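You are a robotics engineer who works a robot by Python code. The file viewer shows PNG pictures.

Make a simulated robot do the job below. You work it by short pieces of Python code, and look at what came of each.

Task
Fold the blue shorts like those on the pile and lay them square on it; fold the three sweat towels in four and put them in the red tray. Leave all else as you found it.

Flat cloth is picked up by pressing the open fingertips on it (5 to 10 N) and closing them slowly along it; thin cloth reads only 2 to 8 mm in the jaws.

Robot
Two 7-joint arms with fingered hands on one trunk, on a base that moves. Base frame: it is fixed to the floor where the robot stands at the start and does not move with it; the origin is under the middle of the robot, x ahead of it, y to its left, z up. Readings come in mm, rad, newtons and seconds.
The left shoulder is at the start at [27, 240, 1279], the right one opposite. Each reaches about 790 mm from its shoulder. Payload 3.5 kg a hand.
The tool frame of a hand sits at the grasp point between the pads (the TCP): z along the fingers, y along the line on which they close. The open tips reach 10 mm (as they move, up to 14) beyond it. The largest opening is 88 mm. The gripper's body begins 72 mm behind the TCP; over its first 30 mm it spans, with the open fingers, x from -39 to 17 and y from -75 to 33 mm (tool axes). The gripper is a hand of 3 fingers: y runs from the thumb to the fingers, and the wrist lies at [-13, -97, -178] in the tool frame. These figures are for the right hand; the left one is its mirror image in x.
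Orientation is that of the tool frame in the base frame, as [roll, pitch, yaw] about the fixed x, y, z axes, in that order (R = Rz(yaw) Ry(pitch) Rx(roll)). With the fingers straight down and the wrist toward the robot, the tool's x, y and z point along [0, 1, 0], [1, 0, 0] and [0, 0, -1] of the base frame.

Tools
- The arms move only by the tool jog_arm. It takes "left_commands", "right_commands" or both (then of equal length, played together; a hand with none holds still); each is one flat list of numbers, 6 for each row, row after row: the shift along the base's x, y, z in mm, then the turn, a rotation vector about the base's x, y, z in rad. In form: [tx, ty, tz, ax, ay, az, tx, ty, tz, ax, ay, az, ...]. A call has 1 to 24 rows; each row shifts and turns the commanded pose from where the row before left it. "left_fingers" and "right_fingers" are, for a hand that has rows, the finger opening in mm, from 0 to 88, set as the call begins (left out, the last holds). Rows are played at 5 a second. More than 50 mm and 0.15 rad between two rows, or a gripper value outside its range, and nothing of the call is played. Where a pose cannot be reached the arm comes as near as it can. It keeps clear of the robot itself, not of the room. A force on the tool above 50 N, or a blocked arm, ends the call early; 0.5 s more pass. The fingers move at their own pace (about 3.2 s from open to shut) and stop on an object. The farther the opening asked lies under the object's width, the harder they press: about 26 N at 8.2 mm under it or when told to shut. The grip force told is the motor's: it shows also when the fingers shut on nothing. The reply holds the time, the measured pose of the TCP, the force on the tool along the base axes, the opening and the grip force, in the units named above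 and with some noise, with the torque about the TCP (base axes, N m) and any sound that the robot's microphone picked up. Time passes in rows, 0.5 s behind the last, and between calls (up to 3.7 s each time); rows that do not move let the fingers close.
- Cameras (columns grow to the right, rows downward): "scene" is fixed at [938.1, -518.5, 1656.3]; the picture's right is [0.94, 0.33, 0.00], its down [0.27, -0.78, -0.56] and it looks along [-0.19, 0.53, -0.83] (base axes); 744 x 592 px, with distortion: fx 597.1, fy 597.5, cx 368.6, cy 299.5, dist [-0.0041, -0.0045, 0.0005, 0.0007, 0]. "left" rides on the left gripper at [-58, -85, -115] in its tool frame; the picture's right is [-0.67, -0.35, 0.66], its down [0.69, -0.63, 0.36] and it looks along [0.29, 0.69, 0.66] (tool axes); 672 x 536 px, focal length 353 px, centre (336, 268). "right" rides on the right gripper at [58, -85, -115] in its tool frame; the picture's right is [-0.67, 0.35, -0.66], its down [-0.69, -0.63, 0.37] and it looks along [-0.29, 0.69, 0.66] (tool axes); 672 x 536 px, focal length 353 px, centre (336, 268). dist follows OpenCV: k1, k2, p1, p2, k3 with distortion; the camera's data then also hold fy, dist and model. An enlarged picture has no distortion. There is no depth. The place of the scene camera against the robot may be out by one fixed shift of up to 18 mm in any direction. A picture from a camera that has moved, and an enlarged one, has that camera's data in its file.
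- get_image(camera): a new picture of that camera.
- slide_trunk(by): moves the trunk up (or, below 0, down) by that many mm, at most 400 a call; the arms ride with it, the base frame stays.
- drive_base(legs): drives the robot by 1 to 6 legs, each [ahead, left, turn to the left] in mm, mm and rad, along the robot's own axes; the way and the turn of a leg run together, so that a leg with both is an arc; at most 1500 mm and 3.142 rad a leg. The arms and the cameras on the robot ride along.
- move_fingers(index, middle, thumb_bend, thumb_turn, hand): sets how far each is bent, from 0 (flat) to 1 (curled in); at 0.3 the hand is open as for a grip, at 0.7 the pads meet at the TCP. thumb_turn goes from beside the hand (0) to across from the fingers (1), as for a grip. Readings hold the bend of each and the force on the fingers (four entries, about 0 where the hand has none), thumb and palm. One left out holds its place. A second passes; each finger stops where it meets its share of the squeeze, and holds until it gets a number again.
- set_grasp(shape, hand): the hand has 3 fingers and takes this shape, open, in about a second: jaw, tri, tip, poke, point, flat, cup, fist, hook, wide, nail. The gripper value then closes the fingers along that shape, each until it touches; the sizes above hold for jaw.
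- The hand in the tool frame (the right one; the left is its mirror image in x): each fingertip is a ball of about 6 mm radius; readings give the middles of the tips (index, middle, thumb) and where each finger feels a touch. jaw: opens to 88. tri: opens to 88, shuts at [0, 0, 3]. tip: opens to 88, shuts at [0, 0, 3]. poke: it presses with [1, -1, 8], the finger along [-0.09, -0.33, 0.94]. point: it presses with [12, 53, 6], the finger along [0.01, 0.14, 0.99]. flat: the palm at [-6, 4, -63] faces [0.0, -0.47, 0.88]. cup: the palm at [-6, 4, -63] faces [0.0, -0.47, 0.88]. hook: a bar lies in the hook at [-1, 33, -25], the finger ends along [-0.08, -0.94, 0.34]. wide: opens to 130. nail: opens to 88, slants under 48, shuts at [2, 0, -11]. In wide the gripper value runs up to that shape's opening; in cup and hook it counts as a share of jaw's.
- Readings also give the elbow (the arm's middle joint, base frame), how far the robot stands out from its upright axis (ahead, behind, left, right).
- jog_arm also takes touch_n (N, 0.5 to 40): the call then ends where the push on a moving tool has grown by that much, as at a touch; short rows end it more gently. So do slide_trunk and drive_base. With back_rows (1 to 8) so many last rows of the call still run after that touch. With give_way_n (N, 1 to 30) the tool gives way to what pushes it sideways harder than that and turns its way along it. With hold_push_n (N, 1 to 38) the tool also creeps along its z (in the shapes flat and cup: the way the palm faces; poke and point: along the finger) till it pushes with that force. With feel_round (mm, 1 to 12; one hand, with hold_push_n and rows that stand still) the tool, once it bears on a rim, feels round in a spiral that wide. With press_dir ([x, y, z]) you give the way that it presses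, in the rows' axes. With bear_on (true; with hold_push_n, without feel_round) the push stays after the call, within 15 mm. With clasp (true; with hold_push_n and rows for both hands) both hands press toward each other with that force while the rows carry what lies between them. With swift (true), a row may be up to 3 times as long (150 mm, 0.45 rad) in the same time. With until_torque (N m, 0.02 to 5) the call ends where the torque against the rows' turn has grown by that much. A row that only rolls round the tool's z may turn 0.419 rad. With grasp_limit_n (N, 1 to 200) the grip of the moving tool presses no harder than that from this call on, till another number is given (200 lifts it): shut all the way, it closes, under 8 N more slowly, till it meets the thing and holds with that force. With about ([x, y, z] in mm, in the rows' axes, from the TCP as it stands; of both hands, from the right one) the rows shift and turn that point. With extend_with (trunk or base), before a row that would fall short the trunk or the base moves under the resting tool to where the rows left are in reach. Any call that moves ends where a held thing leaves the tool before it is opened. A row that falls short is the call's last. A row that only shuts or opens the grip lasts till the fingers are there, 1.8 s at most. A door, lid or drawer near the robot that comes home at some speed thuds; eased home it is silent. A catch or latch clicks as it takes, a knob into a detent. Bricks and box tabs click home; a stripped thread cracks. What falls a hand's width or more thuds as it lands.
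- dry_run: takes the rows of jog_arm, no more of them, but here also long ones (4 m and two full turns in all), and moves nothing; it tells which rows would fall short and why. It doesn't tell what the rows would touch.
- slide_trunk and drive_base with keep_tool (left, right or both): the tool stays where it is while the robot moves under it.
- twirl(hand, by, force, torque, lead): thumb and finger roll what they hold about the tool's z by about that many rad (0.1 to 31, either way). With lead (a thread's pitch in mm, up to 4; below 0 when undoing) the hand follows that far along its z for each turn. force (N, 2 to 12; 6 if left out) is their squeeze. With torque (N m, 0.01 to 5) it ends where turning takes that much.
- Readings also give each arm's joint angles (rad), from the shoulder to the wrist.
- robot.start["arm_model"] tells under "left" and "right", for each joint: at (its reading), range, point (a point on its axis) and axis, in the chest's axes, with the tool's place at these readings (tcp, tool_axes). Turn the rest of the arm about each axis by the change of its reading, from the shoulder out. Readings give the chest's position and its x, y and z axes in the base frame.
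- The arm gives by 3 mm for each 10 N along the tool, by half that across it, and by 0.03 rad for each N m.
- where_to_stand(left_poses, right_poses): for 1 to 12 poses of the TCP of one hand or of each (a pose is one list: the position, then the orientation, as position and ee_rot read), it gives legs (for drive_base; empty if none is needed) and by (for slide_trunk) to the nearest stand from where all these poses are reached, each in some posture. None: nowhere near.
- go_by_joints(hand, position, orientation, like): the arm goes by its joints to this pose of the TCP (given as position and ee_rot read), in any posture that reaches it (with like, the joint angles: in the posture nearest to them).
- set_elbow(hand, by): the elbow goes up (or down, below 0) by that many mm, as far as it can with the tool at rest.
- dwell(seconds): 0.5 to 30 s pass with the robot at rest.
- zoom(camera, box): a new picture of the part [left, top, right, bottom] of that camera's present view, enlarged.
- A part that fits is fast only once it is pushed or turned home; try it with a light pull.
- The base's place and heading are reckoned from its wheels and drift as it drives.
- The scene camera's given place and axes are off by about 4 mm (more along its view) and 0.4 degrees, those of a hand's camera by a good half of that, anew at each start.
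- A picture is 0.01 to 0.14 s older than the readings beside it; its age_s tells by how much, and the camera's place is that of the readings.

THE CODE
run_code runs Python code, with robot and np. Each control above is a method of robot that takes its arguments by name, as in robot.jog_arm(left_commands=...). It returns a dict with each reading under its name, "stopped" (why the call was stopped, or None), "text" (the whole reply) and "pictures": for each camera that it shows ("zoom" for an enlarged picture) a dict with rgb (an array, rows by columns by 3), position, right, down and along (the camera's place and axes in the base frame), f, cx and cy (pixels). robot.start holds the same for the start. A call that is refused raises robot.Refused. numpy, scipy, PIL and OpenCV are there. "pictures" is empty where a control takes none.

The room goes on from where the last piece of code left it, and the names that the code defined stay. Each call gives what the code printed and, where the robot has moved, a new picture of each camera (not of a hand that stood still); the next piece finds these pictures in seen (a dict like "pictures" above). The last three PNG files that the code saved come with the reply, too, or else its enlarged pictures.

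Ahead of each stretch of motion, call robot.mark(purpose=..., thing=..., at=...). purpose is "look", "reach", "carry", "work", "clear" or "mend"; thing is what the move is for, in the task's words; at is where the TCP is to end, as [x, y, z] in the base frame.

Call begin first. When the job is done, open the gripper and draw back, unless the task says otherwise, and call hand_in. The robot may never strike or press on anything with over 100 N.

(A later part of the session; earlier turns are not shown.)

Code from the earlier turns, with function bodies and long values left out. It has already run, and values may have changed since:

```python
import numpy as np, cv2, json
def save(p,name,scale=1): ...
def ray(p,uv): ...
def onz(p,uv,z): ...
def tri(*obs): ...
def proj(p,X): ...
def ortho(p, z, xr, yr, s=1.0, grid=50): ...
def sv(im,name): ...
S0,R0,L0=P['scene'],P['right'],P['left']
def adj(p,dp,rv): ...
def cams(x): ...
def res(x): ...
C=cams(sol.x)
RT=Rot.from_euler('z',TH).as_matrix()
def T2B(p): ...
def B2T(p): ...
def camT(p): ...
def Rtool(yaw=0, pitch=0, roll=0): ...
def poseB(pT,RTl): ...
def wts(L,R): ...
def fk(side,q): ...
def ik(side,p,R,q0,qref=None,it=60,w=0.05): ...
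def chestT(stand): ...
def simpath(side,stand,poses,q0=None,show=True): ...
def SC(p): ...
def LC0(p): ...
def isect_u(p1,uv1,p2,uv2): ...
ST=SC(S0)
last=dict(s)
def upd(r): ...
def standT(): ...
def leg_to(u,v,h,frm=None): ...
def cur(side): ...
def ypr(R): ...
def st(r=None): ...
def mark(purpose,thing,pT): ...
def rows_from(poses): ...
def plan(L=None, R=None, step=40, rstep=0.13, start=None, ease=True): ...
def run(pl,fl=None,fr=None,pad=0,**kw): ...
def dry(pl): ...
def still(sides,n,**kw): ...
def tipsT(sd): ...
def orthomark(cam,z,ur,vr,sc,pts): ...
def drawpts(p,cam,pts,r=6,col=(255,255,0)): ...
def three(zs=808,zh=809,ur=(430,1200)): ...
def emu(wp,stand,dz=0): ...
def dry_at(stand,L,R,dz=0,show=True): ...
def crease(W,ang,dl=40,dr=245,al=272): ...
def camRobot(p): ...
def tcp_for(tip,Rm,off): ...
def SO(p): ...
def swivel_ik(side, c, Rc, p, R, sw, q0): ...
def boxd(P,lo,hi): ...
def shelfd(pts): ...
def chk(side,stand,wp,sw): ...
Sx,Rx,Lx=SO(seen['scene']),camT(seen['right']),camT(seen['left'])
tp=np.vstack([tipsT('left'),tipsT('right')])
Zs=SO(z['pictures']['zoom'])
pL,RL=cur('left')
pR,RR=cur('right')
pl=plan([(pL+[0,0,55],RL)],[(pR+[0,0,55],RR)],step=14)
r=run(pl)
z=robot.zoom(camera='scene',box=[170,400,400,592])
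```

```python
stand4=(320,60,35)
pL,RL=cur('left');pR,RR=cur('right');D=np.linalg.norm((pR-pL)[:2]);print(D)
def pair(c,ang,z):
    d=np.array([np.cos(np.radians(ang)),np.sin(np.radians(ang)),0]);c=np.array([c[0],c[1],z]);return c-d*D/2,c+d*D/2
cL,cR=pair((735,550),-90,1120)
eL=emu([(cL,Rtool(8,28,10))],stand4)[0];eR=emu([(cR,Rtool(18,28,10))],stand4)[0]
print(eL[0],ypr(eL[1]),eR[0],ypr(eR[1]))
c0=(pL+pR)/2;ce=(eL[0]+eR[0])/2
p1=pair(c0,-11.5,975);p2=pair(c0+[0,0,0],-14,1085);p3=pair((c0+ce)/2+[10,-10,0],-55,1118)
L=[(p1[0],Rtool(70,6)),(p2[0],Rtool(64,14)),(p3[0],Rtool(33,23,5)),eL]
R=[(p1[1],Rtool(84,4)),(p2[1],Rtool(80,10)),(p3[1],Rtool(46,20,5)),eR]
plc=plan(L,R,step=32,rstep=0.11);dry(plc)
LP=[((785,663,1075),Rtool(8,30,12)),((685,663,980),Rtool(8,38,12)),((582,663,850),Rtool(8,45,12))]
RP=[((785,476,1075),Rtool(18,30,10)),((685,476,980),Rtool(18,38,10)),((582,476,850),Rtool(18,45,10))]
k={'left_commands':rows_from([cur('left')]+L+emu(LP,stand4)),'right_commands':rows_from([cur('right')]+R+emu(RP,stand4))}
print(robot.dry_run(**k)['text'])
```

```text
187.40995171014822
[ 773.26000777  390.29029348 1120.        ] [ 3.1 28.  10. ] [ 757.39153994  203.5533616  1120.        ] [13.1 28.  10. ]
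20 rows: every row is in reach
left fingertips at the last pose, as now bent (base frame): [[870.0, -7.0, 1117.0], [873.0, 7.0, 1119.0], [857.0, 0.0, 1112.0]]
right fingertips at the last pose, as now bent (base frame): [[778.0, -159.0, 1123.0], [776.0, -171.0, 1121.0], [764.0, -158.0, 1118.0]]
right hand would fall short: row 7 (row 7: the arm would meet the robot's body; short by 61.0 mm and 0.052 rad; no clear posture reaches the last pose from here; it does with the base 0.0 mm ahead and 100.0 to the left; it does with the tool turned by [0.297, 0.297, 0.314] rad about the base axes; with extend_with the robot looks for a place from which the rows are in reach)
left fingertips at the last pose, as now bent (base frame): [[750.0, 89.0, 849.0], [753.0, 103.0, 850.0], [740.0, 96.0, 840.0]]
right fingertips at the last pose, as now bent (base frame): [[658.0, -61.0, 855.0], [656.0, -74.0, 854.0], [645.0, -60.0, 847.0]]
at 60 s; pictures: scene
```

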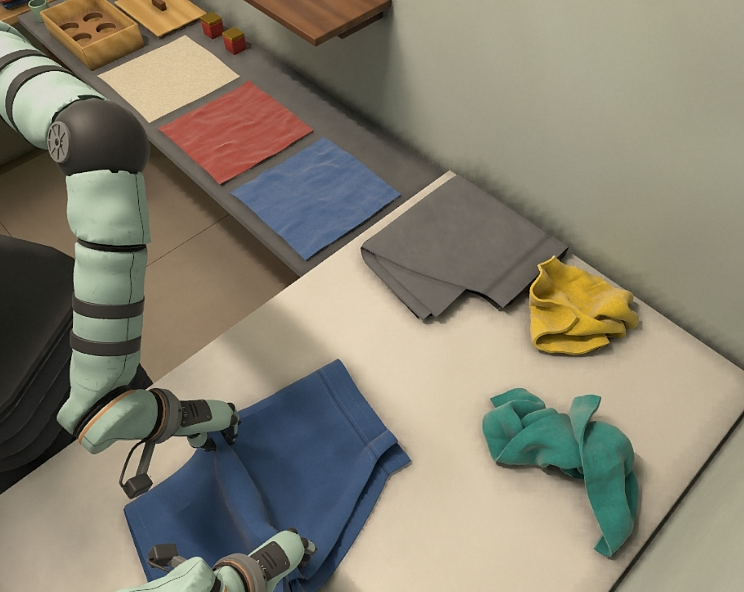

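```python
def carry_plan(stand4,yl=8,yr=18,rl=10,rr=10,cc=(735,550)):
    cL,cR=pair(cc,-90,1120)
    eL=emu([(cL,Rtool(yl,28,rl))],stand4)[0];eR=emu([(cR,Rtool(yr,28,rr))],stand4)[0]
    ce=(eL[0]+eR[0])/2;dd=eR[0]-eL[0];ae=np.degrees(np.arctan2(dd[1],dd[0]))
    p3=pair((c0+ce)/2+[10,-10,0],(ae-14)/2,1118)
    L=[(p1[0],Rtool(70,6)),(p2[0],Rtool(64,14)),(p3[0],Rtool((64+ypr(eL[1])[0])/2,23,5)),eL]
    R=[(p1[1],Rtool(84,4)),(p2[1],Rtool(80,10)),(p3[1],Rtool((80+ypr(eR[1])[0])/2,20,5)),eR]
    return L,R
def lay(yl,yr,pe,rl,rr):
    return ([((785,663,1075),Rtool(yl,30,rl)),((685,663,980),Rtool(yl,(30+pe)/2,rl)),((582,663,850),Rtool(yl,pe,rl))],
            [((785,476,1075),Rtool(yr,30,rr)),((685,476,980),Rtool(yr,(30+pe)/2,rr)),((582,476,850),Rtool(yr,pe,rr))])
for s4 in[(315,90,45),(310,90,55),(290,100,45),(320,100,38)]:
  for yr,pe,rr in[(18,40,10),(22,35,18),(28,40,20)]:
    L,R=carry_plan(s4,8,yr,10,rr);LP,RP=lay(8,yr,pe,12,rr)
    k={'left_commands':rows_from([cur('left')]+L+emu(LP,s4)),'right_commands':rows_from([cur('right')]+R+emu(RP,s4))}
    print(s4,yr,pe,rr,'\n'.join(l[:130] for l in robot.dry_run(**k)['text'].split('\n') if 'fingertips' not in l))
```

```text
(315, 90, 45) 18 40 10 every row is in reach
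(315, 90, 45) 22 35 18 every row is in reach
(315, 90, 45) 28 40 20 every row is in reach
(310, 90, 55) 18 40 10 every row is in reach
(310, 90, 55) 22 35 18 every row is in reach
(310, 90, 55) 28 40 20 every row is in reach
(290, 100, 45) 18 40 10 every row is in reach
(290, 100, 45) 22 35 18 every row is in reach
(290, 100, 45) 28 40 20 every row is in reach
(320, 100, 38) 18 40 10 every row is in reach
(320, 100, 38) 22 35 18 every row is in reach
(320, 100, 38) 28 40 20 every row is in reach
at 60 s; pictures: scene
```

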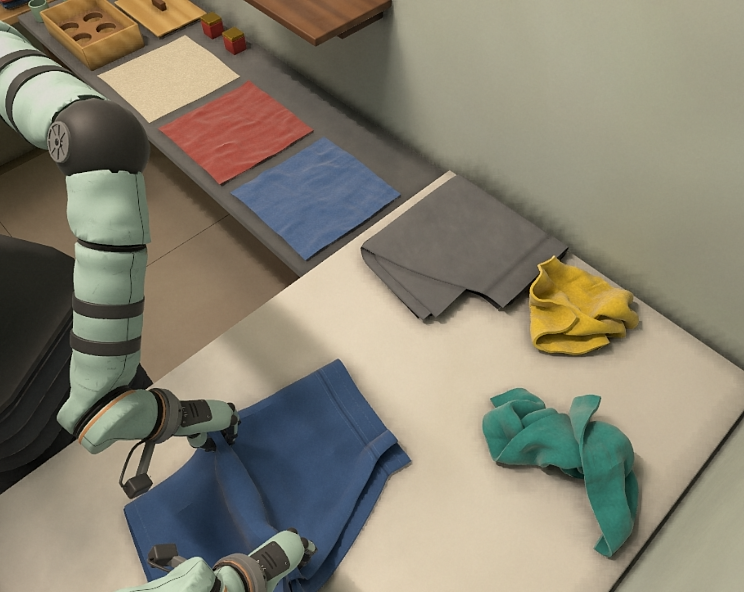

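```python
stand4=(310,90,46)
L,R=carry_plan(stand4,8,18,10,10,cc=(725,540))
print(L[-1][0],R[-1][0])
plc=plan(L[:2],R[:2],step=26,rstep=0.11)
mark('carry','blue shorts',L[1][0])
r=run(plc);st(r)
```

```text
[ 858.09632991  253.44041541 1120.        ] [ 806.88832416   73.16221332 1120.        ]
stopped: None t 62.1
stand [ 310.3 -156.2   30.1] chest [ 313. -159. 1207.]
left [ 714.2   37.7 1084.6] [64.1 14.   0.3] F [ 1.4  0.4 -2. ] gap 0.0 grip 25.7 ff [0.0, 0.1, 0.0, 0.0, 0.0, 0.0] elb [ 486.   86. 1413.] q [ 2.42  0.24 -1.98  1.73  2.12 -1.68  2.92]
right [ 896.6   -7.4 1084.9] [79.9  9.9  0.3] F [-0.2 -0.  -1.4] gap 6.7 grip 25.7 ff [0.1, 0.0, 0.0, 0.1, 0.0, 0.1] elb [ 771. -398. 1263.] q [ 1.52  1.17 -1.35  1.6   2.07 -0.8   0.01]
at 62 s; pictures: scene, right, left
```

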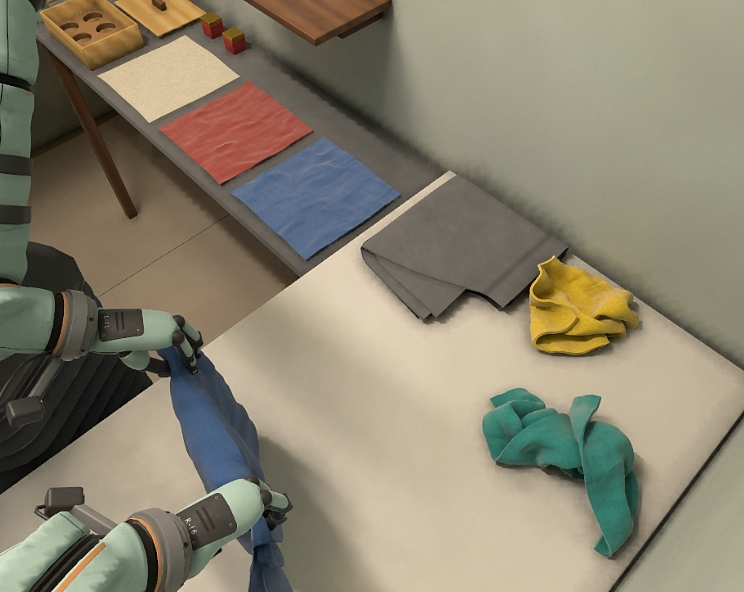

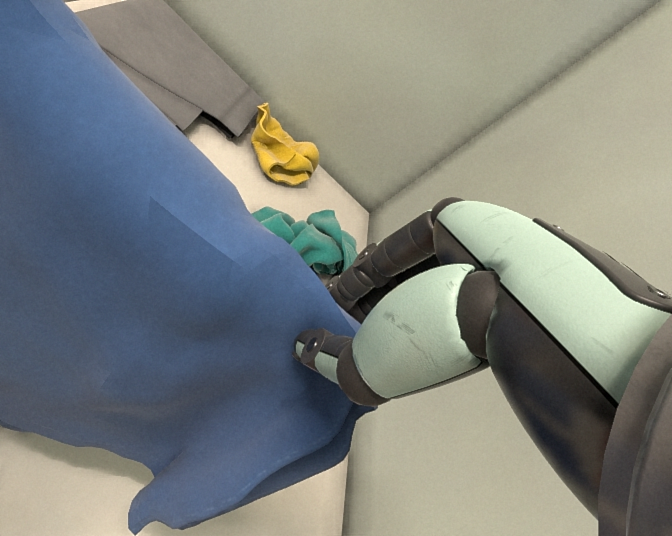

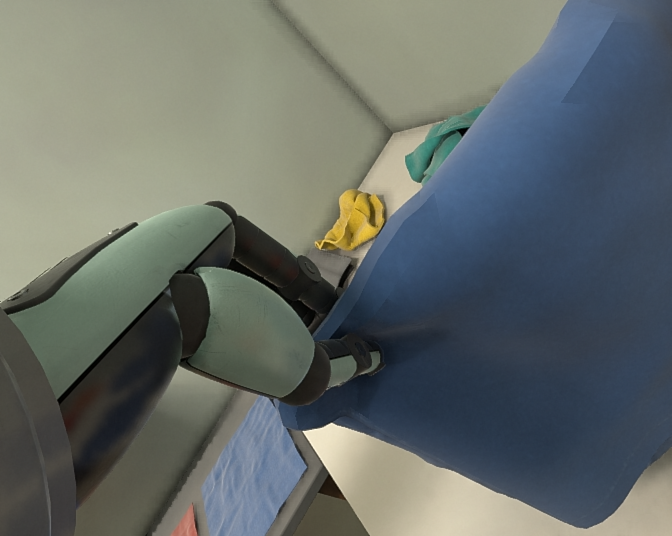

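```python
plc=plan(L[2:],R[2:],step=28,rstep=0.10)
mark('carry','blue shorts',L[-1][0])
r=run(plc);st(r)
def armpts(sd):
    c=B2T(last['chest position']);Rc=RT.T@np.array(last['chest axes']).T
    _,_,pts,_=fk(sd,np.array(last[sd+'_joint angles']));return (Rc@pts.T).T+c
def swivel(sd):
    p=armpts(sd);a=(p[5]-p[1])/np.linalg.norm(p[5]-p[1]);d=np.array([0,0,-1.]);d=d-a*(a@d);d/=np.linalg.norm(d);o=np.cross(a,d)*(1 if sd=='left' else -1)
    return np.degrees(np.arctan2((p[3]-p[1])@o,(p[3]-p[1])@d))
print(swivel('left'),swivel('right'))
LP,RP=lay(8,18,40,12,10)
for sw in(10,40,90,120,150):chk('left',(*stand4,-70),[((725,634,1120),Rtool(8,28,10))]+LP,sw)
```

```text
stopped: None t 67.8
stand [ 310.3 -156.2   30.1] chest [ 312. -157. 1206.]
left [ 857.8  253.8 1119.9] [-7.5 27.9  9.6] F [ 1.8 -1.1 -1.2] gap 0.0 grip 26.4 ff [0.0, 0.1, 0.0, 0.0, 0.0, 0.0] elb [ 418.  294. 1337.] q [ 1.96  0.86 -1.99  1.45  0.68 -0.26  1.48]
right [ 806.6   72.9 1119.8] [ 2.1 28.3  9.8] F [-0.5  0.8 -2.3] gap 3.8 grip 25.9 ff [0.1, 0.0, 0.1, 0.0, 0.0, 0.0] elb [ 755. -232. 1298.] q [ 1.83  0.66 -1.53  1.91  1.48 -2.22  2.91]
127.31199834094471 108.25592271902575
left (310, 90, 46, -70) 10 e0 d491 sh86 sw10 E[ 362  471 1062] | e0 d550 sh104 sw10 E[ 387  467 1093] | e0 d492 sh77 sw10 E[294 444 984] | e0 d495 sh122 sw10 E[211 396 931]
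left (310, 90, 46, -70) 40 e0 d490 sh27 sw40 E[ 313  531 1098] | e0 d550 sh63 sw40 E[ 358  509 1116] | e0 d491 sh26 sw40 E[ 248  506 1018] | e0 d494 sh106 sw40 E[161 456 960]
left (310, 90, 46, -70) 90 e0 d487 sh144 sw90 E[ 273  577 1227] | e0 d548 sh119 sw90 E[ 340  545 1200] | e0 d488 sh33 sw90 E[ 234  576 1140] | e0 d491 sh3 sw90 E[ 156  550 1063]
left (310, 90, 46, -70) 120 e0 d487 sh209 sw120 E[ 287  559 1313] | e0 d548 sh175 sw120 E[ 353  536 1257] | e0 d488 sh85 sw120 E[ 269  578 1222] | e0 d491 sh0 sw120 E[ 204  578 1131]
left (310, 90, 46, -70) 150 e0 d489 sh248 sw150 E[ 326  510 1376] | e0 d548 sh210 sw144 E[ 374  512 1292] | e0 d489 sh122 sw145 E[ 316  555 1273] | e1 d490 sh0 sw133 E[ 233  580 1156]
at 68 s; pictures: scene, right, left
```

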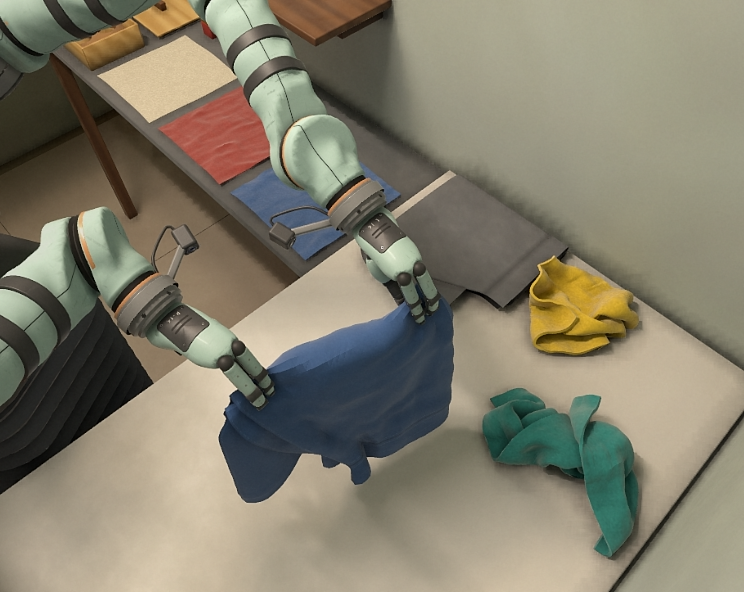

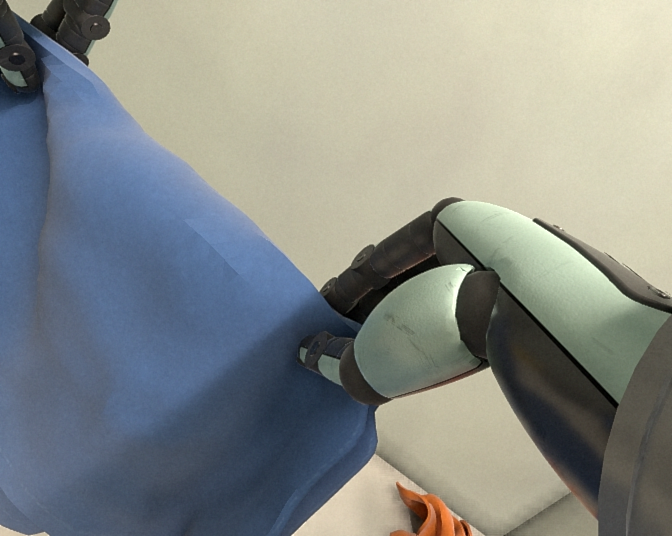

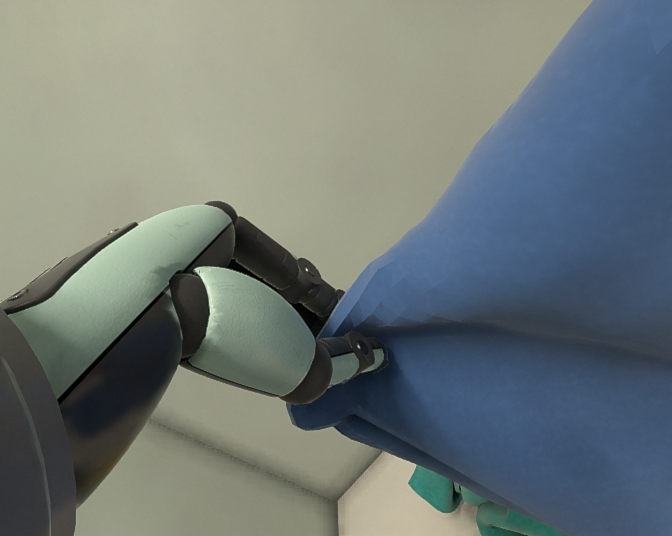

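```python
mark('carry','blue shorts',cur('left')[0])
r=robot.set_elbow(hand='left',by=-300);st(r);print(r['text'][:200]);print(swivel('left'))
z=robot.zoom(camera='scene',box=[200,280,480,520]);save(z['pictures']['zoom'],'z1.png',1.4)
```

```text
stopped: None t 70.9
stand [ 310.3 -156.2   30.1] chest [ 313. -157. 1206.]
left [ 857.9  254.  1118.7] [-7.9 27.6  9.4] F [ 0.5 -1.  -1.9] gap 0.0 grip 26.6 ff [0.1, 0.1, 0.1, 0.1, 0.0, 0.0] elb [ 450.  237. 1069.] q [ 1.05  0.3  -0.15  1.42  0.96 -1.33  0.2 ]
right [ 806.7   72.6 1119.8] [ 2.1 28.3  9.8] F [-2.1 -0.2 -1.5] gap 3.8 grip 25.8 ff [0.0, 0.0, 0.0, 0.0, 0.0, 0.0] elb [ 753. -230. 1302.] q [ 1.84  0.66 -1.55  1.91  1.48 -2.2   2.91]
t: 70.9
left_position: [880.0, -161.3, 1118.7]
left_ee_rot: [2.654, -0.145, 1.04]
left_ft_force: [0.0, -1.1, -1.9]
left_ft_torque: [0.03, 0.09, 0.05]
left_finger_gap: 0.0
left_grip_force: 26.6
left_sh
24.395083453835763
at 71 s; pictures: scene, z1.png
```

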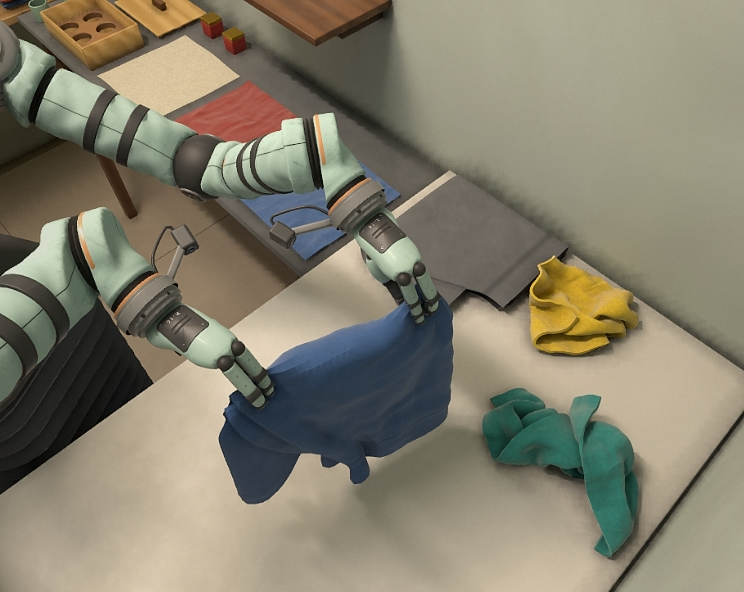

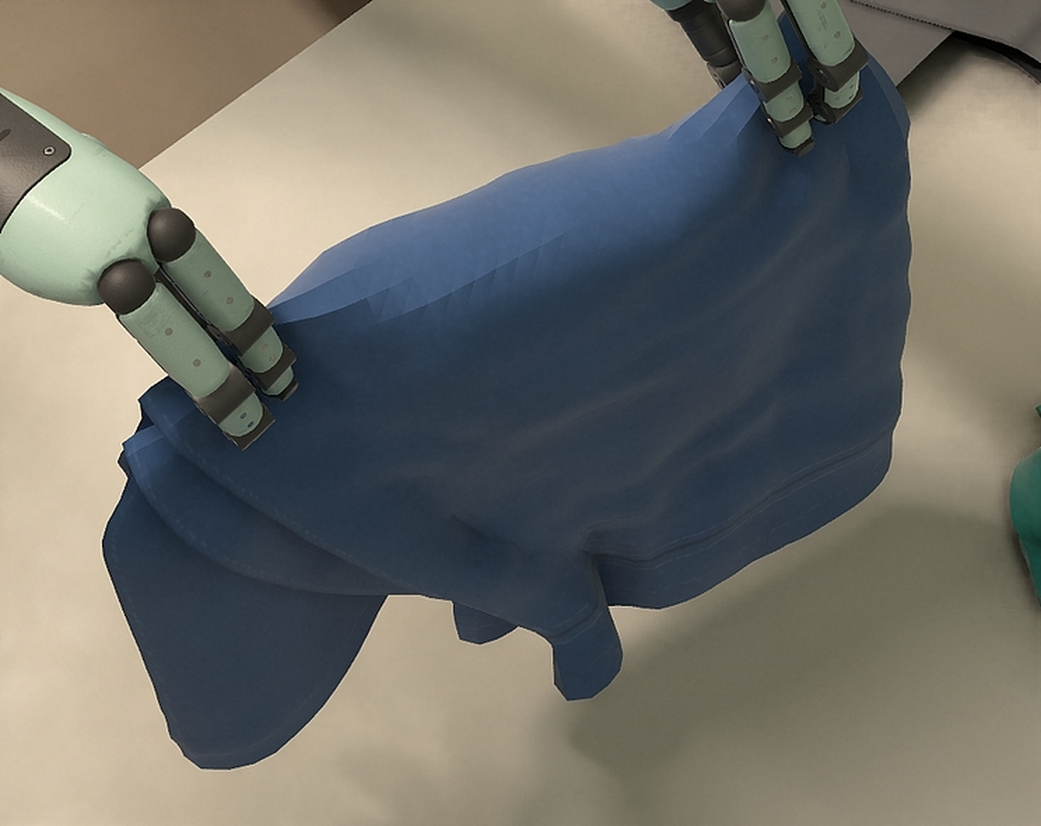

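```python
def minclear(stand,wp,sw):
    c,Rc=chestT(stand);c=c+Rc@np.array([15,0,0]);q=np.array(last['left_joint angles']);o=[];dm=0
    for p,R in wp:
        q,e,pts,sa=swivel_ik('left',c,Rc,p,R,sw,q);o.append(round(shelfd(pts)));dm=max(dm,np.linalg.norm(pts[5]-pts[1])+e)
    return o,round(dm)
for s4 in[(310,90,46),(320,80,40),(320,60,46),(325,70,34)]:
  for dz in(-70,-150):
    for yl,rl,p0 in[(8,12,30),(18,22,30),(18,22,42)]:
        wp=[((785,663,1075),Rtool(yl,p0,rl)),((735,663,1030),Rtool(yl,p0,rl)),((685,663,980),Rtool(yl,(p0+40)/2,rl)),((630,663,915),Rtool(yl,40,rl)),((582,663,850),Rtool(yl,40,rl))]
        print(s4,dz,yl,rl,p0,minclear((*s4,dz),wp,27))
```

```text
(310, 90, 46) -70 8 12 30 ([76, 50, 48, 84, 114], 550)
(310, 90, 46) -70 18 22 30 ([98, 79, 82, 107, 144], 540)
(310, 90, 46) -70 18 22 42 ([92, 84, 89, 107, 144], 529)
(310, 90, 46) -150 8 12 30 ([73, 60, 76, 103, 125], 549)
(310, 90, 46) -150 18 22 30 ([99, 92, 103, 127, 160], 538)
(310, 90, 46) -150 18 22 42 ([99, 103, 110, 127, 160], 521)
(320, 80, 40) -70 8 12 30 ([68, 51, 56, 88, 117], 524)
(320, 80, 40) -70 18 22 30 ([93, 81, 87, 112, 146], 512)
(320, 80, 40) -70 18 22 42 ([89, 89, 94, 112, 146], 502)
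(320, 80, 40) -150 8 12 30 ([73, 72, 85, 106, 127], 523)
(320, 80, 40) -150 18 22 30 ([101, 101, 110, 131, 162], 510)
(320, 80, 40) -150 18 22 42 ([105, 112, 117, 131, 162], 494)
(320, 60, 46) -70 8 12 30 ([101, 68, 55, 83, 116], 560)
(320, 60, 46) -70 18 22 30 ([118, 96, 92, 111, 145], 547)
(320, 60, 46) -70 18 22 42 ([112, 98, 97, 111, 145], 536)
(320, 60, 46) -150 8 12 30 ([93, 69, 76, 106, 126], 559)
(320, 60, 46) -150 18 22 30 ([116, 102, 108, 129, 160], 545)
(320, 60, 46) -150 18 22 42 ([113, 110, 114, 129, 160], 529)
(325, 70, 34) -70 8 12 30 ([68, 56, 62, 91, 119], 504)
(325, 70, 34) -70 18 22 30 ([93, 86, 93, 115, 148], 490)
(325, 70, 34) -70 18 22 42 ([93, 94, 99, 115, 148], 479)
(325, 70, 34) -150 8 12 30 ([79, 82, 91, 109, 128], 503)
(325, 70, 34) -150 18 22 30 ([106, 110, 116, 134, 163], 488)
(325, 70, 34) -150 18 22 42 ([112, 120, 123, 134, 163], 472)
at 71 s; pictures: none, as the robot has not moved
```

```python
stand4=(320,80,40)
OL=lambda p:Rtool(17,p,21);OR=lambda p:Rtool(20,p,14)
eL=emu([((742,625,1122),OL(34))],stand4);eR=emu([((742,438,1122),OR(34))],stand4)
LP=[((785,663,1075),OL(34)),((685,663,980),OL(38)),((582,663,850),OL(42))]
RP=[((785,476,1075),OR(34)),((685,476,980),OR(38)),((582,476,850),OR(42))]
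k={'left_commands':rows_from([cur('left')]+eL+emu(LP,stand4,-45)),'right_commands':rows_from([cur('right')]+eR+emu(RP,stand4,-45))}
t=robot.dry_run(**k)['text'];print(t[:300])
if t.startswith('every'):
    mark('carry','blue shorts',(742,625,1122))
    r=run(plan(eL,eR,step=24,rstep=0.08));st(r);print(swivel('left'))
    wp=[((742,625,1122),OL(34))]+LP
    cl=minclear((*stand4,-70),wp[:1],swivel('left'));print(cl)
    if cl[0][0]>80:
        r=robot.drive_base(legs=[leg_to(*stand4)]);st(r);print(shelfd(armpts('left')))
```

```text
every row is in reach
left fingertips at the last pose, as now bent (base frame): [[769.0, 26.0, 894.0], [768.0, 40.0, 896.0], [758.0, 29.0, 885.0]]
right fingertips at the last pose, as now bent (base frame): [[663.0, -116.0, 899.0], [662.0, -130.0, 897.0], [649.0, -118.0, 890.0]]
stopped: None t 73.3
stand [ 310.3 -156.2   30.1] chest [ 312. -157. 1206.]
left [ 819.1  307.7 1123.3] [ 7.3 34.2 20.9] F [ 2.  -2.4 -0.5] gap 0.0 grip 26.1 ff [0.1, 0.0, 0.1, 0.1, 0.1, 0.0] elb [ 425.  232. 1032.] q [ 0.91  0.29 -0.17  1.66  0.44 -1.35  0.46]
right [ 787.   125.  1121.4] [10.2 33.9 13.8] F [-0.4  1.2 -1.3] gap 3.5 grip 26.6 ff [0.1, 0.1, 0.1, 0.0, 0.1, 0.0] elb [ 749. -209. 1285.] q [ 1.8   0.57 -1.54  1.87  1.2  -2.06  2.8 ]
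23.854873054135027
([86], 449)
stopped: None t 76.0
stand [323.9  73.9  40. ] chest [ 322.   77. 1206.]
left [ 742.8  620.6 1122.2] [17.1 34.1 20.8] F [ 0.4 -1.8 -0.9] gap 0.0 grip 26.1 ff [0.1, 0.1, 0.0, 0.0, 0.0, 0.0] elb [ 367.  477. 1032.] q [ 0.91  0.3  -0.17  1.66  0.45 -1.35  0.46]
right [ 742.   434.7 1120.5] [19.8 33.8 13.6] F [-1.7  1.1 -0.7] gap 3.5 grip 25.9 ff [0.0, 0.1, 0.0, 0.0, 0.1, 0.1] elb [ 761.   98. 1285.] q [ 1.8   0.57 -1.54  1.87  1.2  -2.06  2.8 ]
86.99346476320765
at 76 s; pictures: scene, right, left
```

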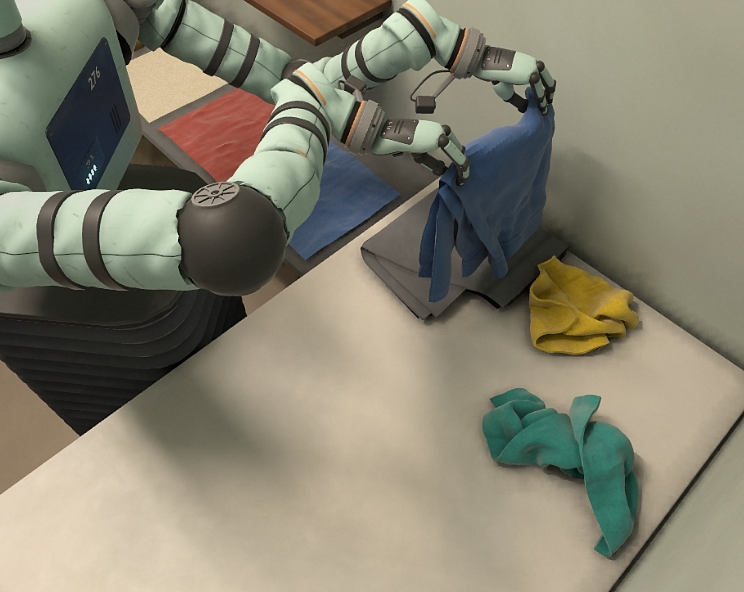

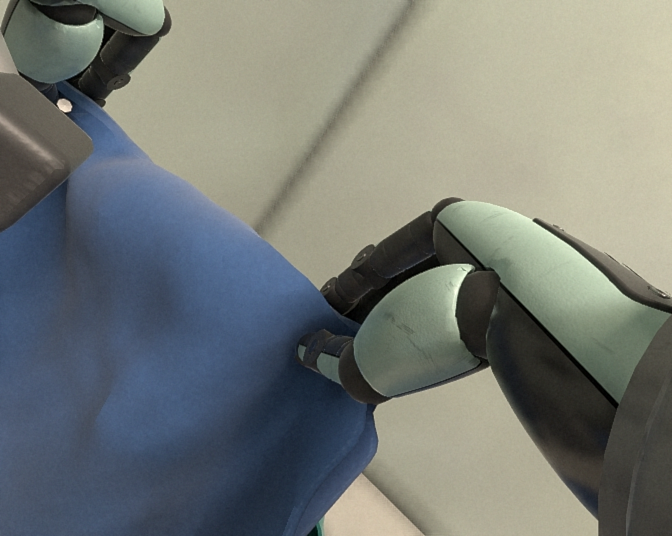

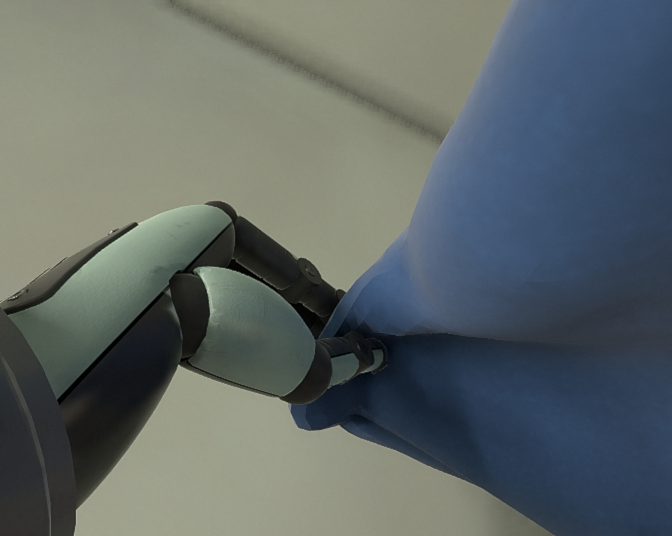

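```python
tp=np.vstack([tipsT('left'),tipsT('right')])
z=robot.zoom(camera='scene',box=[410,60,570,200]);Zs=SO(z['pictures']['zoom']);sv(cv2.resize(drawpts(Zs,Zs,tp),None,fx=1.5,fy=1.5),'z1.png')
z=robot.zoom(camera='scene',box=[350,80,650,340]);save(z['pictures']['zoom'],'z2.png',1.5)
# pile corners from the start picture, scene frame
for uv,zz in[((457,175.5),826),((568.5,250),826),((503,309),826),((361,248),818),((424,320.5),820),((432.5,317),824)]:print(uv,onz(ST,uv,zz).round())
```

```text
(457, 175.5) [559. 699. 826.]
(568.5, 250) [827. 703. 826.]
(503, 309) [826. 515. 826.]
(361, 248) [558. 436. 818.]
(424, 320.5) [748. 404. 820.]
(432.5, 317) [754. 418. 824.]
at 79 s; pictures: z1.png, z2.png
```

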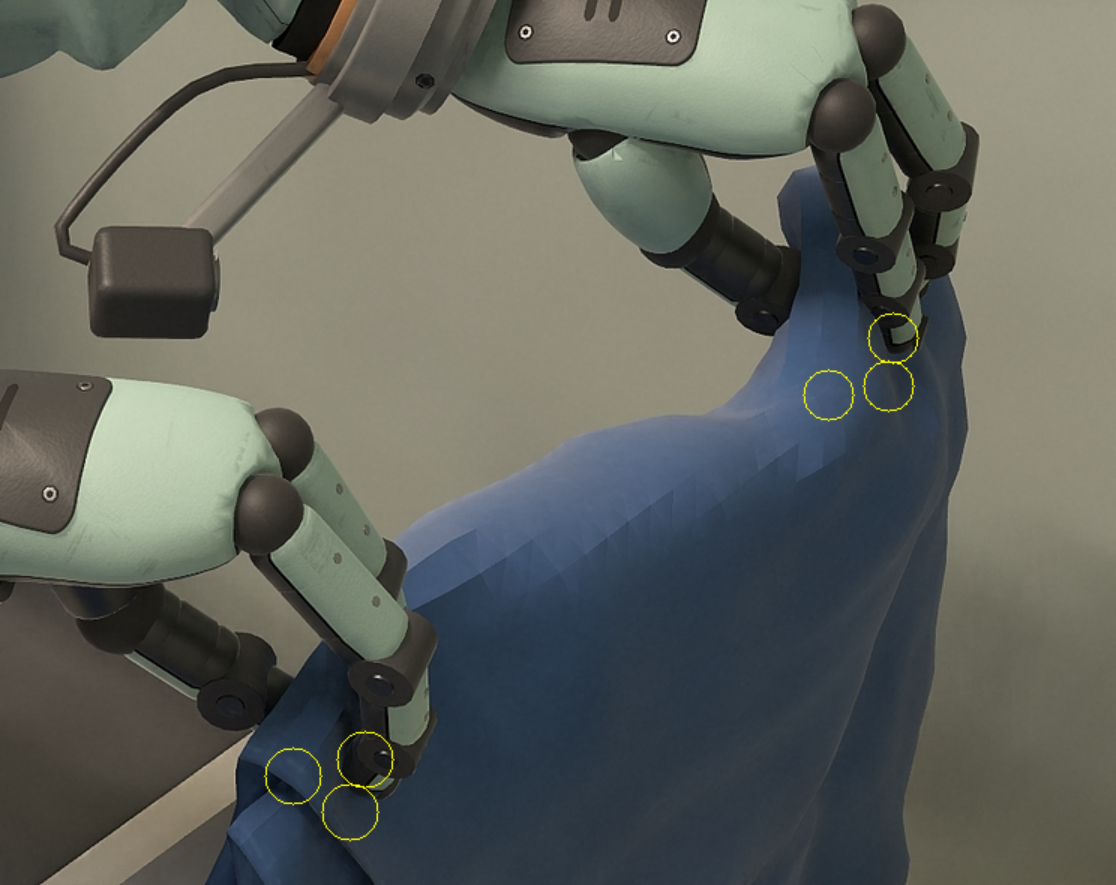

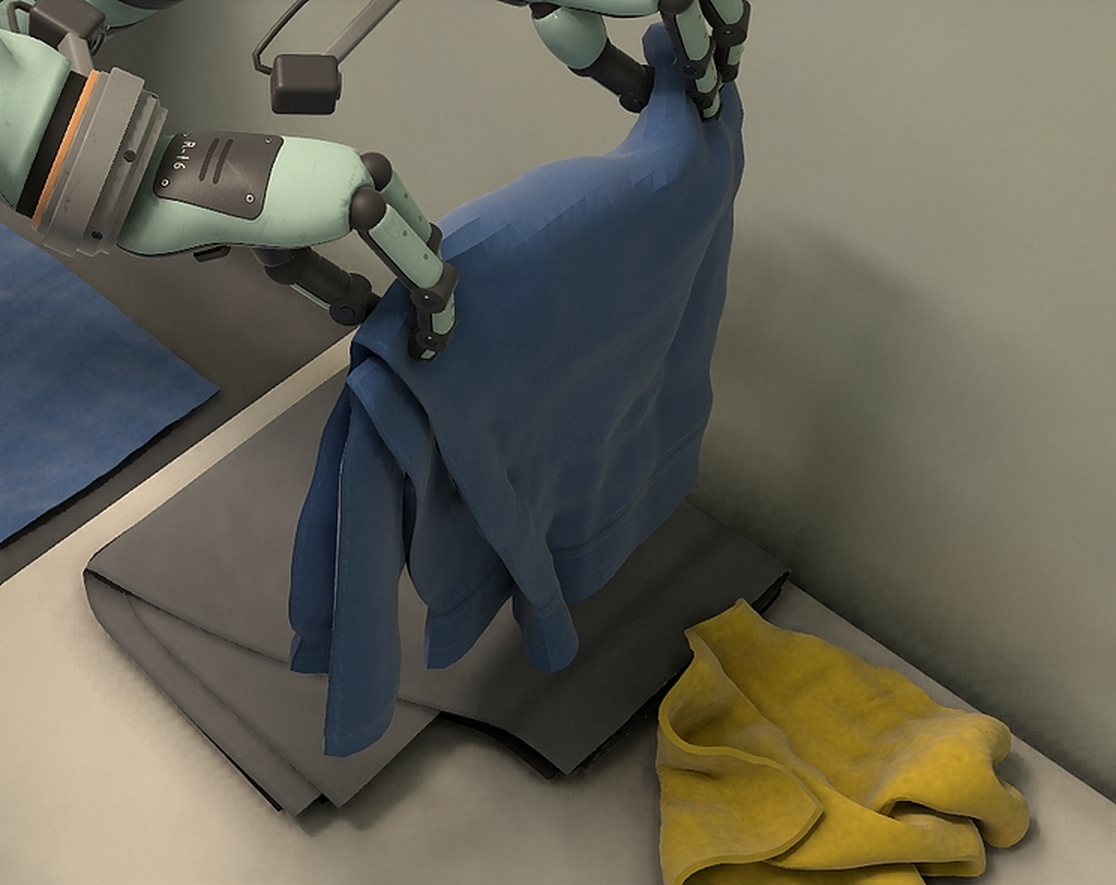

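```python
OFF=np.array([6.,-8.,0.])
L0T=camT(C['L'])
for uvs in[(555.5,257),(538,266),(530,290)]:
    print(uvs,[ (z_,proj(L0T,onz(ST,uvs,z_)).round().tolist(),onz(ST,uvs,z_)[:2].round().tolist()) for z_ in(820,850,880,910)])
im=cv2.resize(L0['rgb'][20:140,290:420],None,fx=7,fy=7,interpolation=cv2.INTER_CUBIC)
for uvs,col in[((555.5,257),(255,0,0)),((538,266),(0,255,0)),((530,290),(0,0,255))]:
    for z_ in range(810,930,20):
        uv=(proj(L0T,onz(ST,uvs,z_))-[290,20]+0.5)*7;cv2.circle(im,(int(uv[0]),int(uv[1])),4,col,-1);cv2.putText(im,str(z_),(int(uv[0])+5,int(uv[1])),0,0.4,col,1)
sv(im,'o1.png')
```

```text
(555.5, 257) [(820, [321.0, 131.0], [818.0, 677.0]), (850, [320.0, 110.0], [827.0, 652.0]), (880, [319.0, 86.0], [836.0, 627.0]), (910, [318.0, 60.0], [845.0, 601.0])]
(538, 266) [(820, [338.0, 123.0], [809.0, 637.0]), (850, [337.0, 100.0], [818.0, 614.0]), (880, [336.0, 75.0], [828.0, 590.0]), (910, [335.0, 47.0], [837.0, 566.0])]
(530, 290) [(820, [361.0, 97.0], [832.0, 585.0]), (850, [360.0, 73.0], [840.0, 563.0]), (880, [359.0, 47.0], [849.0, 541.0]), (910, [359.0, 18.0], [857.0, 519.0])]
at 79 s; pictures: o1.png
```

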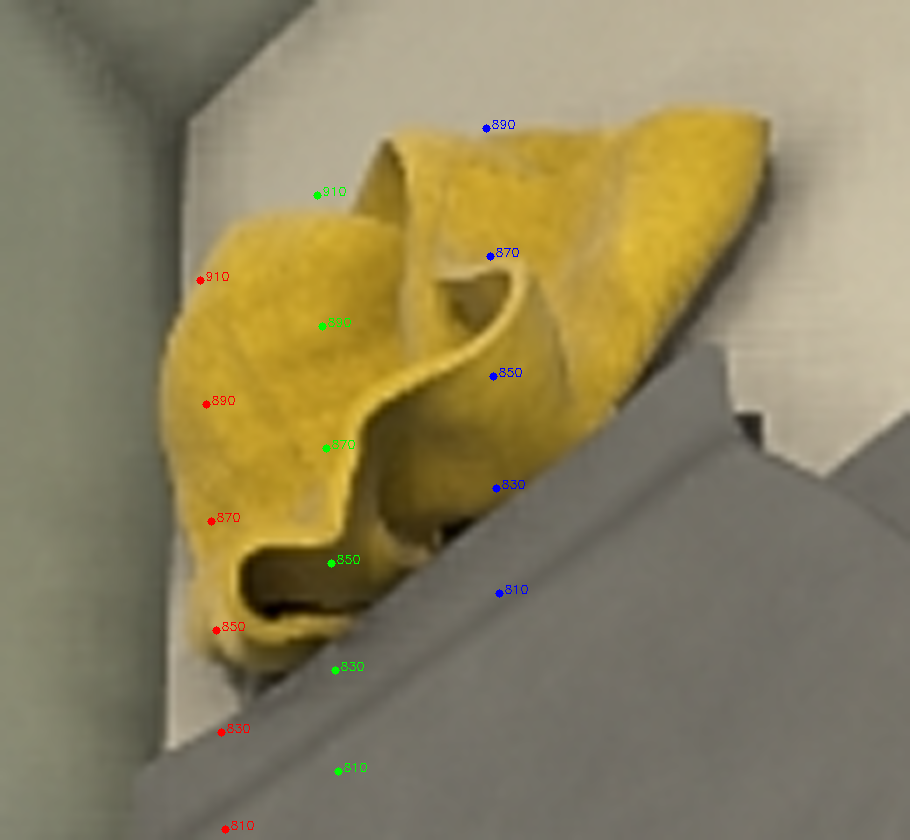

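```python
mark('carry','blue shorts',(804,654,1078))
r=run(plan([((804,654,1118),OL(34))],[((804,467,1118),OR(34))],step=16));st(r);print(shelfd(armpts('left')),swivel('left'))
r=robot.slide_trunk(by=-40);st(r);print(shelfd(armpts('left')),swivel('left'))
z=robot.zoom(camera='scene',box=[380,110,640,350]);save(z['pictures']['zoom'],'z2.png',1.5)
```

```text
stopped: None t 80.4
stand [323.9  73.8  40. ] chest [ 322.   75. 1205.]
left [ 804.   651.2 1119.1] [17.  34.2 20.9] F [ 1.  -1.8 -1.3] gap 0.0 grip 25.7 ff [0.0, 0.0, 0.0, 0.0, 0.1, 0.0] elb [ 402.  482. 1075.] q [ 1.08  0.28 -0.21  1.28  0.38 -1.09  0.4 ]
right [ 804.9  465.1 1118.5] [20.3 34.2 13.8] F [-0.7  0.9 -1.3] gap 3.5 grip 26.0 ff [0.0, 0.1, 0.1, 0.1, 0.1, 0.0] elb [ 766.   93. 1277.] q [ 1.78  0.59 -1.57  1.65  1.   -1.74  2.56]
101.90135385744486 26.57311195413485
stopped: None t 81.9
stand [323.9  73.8  40. ] chest [ 330.   82. 1165.]
left [ 802.7  650.2 1080.8] [16.7 34.  21.1] F [ 0.3 -1.1 -1.7] gap 0.0 grip 25.5 ff [0.0, 0.0, 0.0, 0.1, 0.0, 0.0] elb [ 420.  466. 1015.] q [ 1.08  0.19 -0.06  1.36  0.33 -1.16  0.28]
right [ 803.1  464.1 1079.1] [20.1 33.7 14.1] F [-0.4  1.2 -1.2] gap 3.5 grip 25.9 ff [0.1, 0.0, 0.1, 0.0, 0.0, 0.0] elb [ 720.  112. 1020.] q [ 1.12  0.21 -0.62  1.68  0.37 -1.94  1.78]
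128.41880792962934 15.912666390948035
at 83 s; pictures: scene, right, left, z2.png
```

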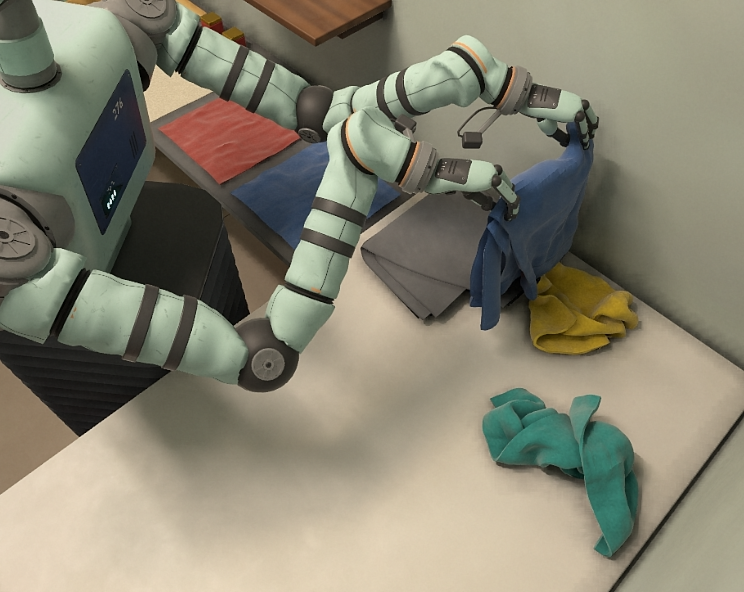

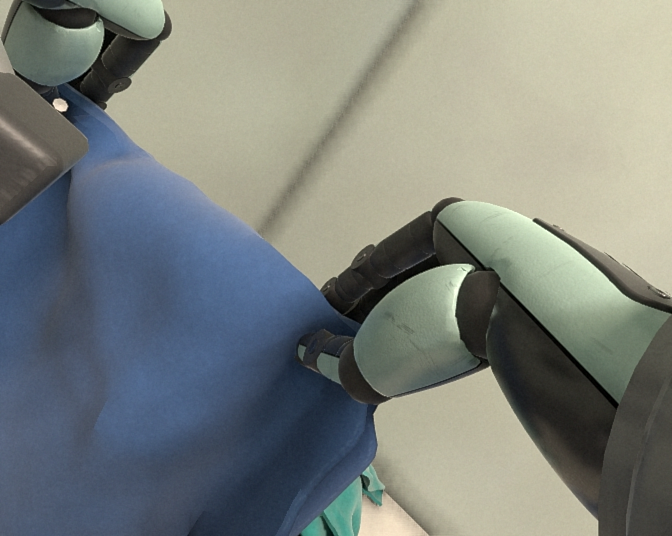

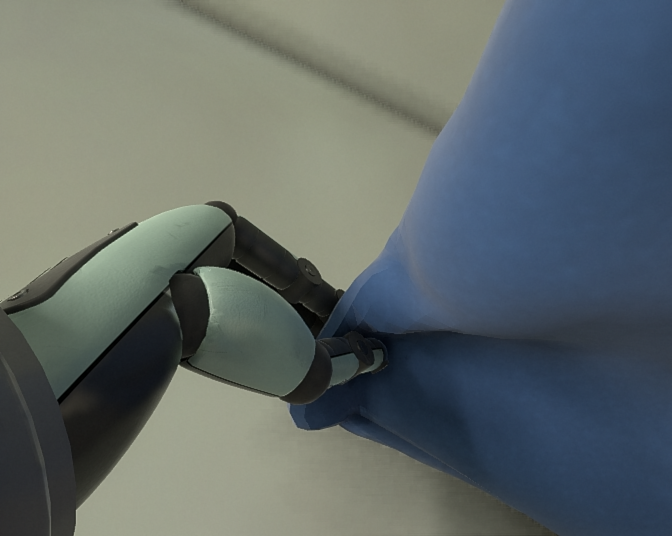

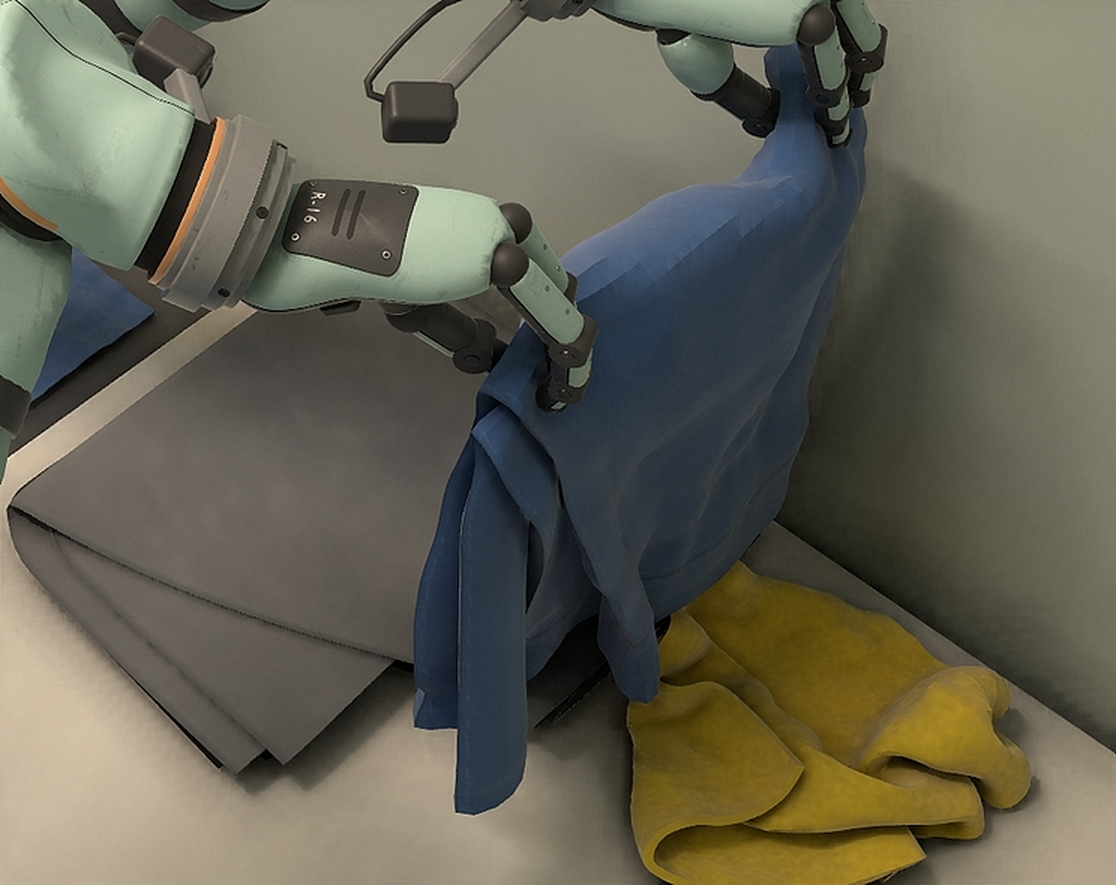

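```python
vL,vR=652,465
Lw=[((772,vL,1055),OL(34)),((682,vL,975),OL(37)),((622,vL,905),OL(40)),((588,vL,862),OL(42))]
Rw=[((772,vR,1055),OR(34)),((682,vR,975),OR(37)),((622,vR,905),OR(40)),((588,vR,862),OR(42))]
dry(plan(Lw,Rw,step=20))
mark('carry','blue shorts',(588,vL,862))
r=run(plan(Lw[:2],Rw[:2],step=20));st(r);print(shelfd(armpts('left')),swivel('left'))
z=robot.zoom(camera='scene',box=[350,130,620,350]);save(z['pictures']['zoom'],'z2.png',1.5)
```

```text
17 rows: every row is in reach
left fingertips at the last pose, as now bent (base frame): [[826.0, 312.0, 859.0], [823.0, 326.0, 860.0], [815.0, 314.0, 849.0]]
right fingertips at the last pose, as now bent (base frame): [[745.0, 153.0, 865.0], [746.0, 139.0, 863.0], [732.0, 150.0, 857.0]]
stopped: None t 86.4
stand [323.9  73.8  40. ] chest [ 330.   82. 1165.]
left [683.1 653.  973.6] [17.1 37.2 21. ] F [ 1.2 -1.5  0. ] gap 0.0 grip 25.9 ff [0.0, 0.1, 0.1, 0.1, 0.0, 0.0] elb [291. 452. 916.] q [ 0.58  0.31 -0.08  1.78  0.35 -1.    0.25]
right [682.5 466.3 974.3] [20.  37.1 14. ] F [-0.1  0.3 -0.7] gap 3.5 grip 25.5 ff [0.0, 0.1, 0.1, 0.0, 0.0, 0.1] elb [650. 107. 955.] q [ 0.91  0.02 -0.93  1.69  0.06 -2.03  2.03]
118.94469132633536 20.437542056676733
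at 86 s; pictures: scene, right, left, z2.png
```

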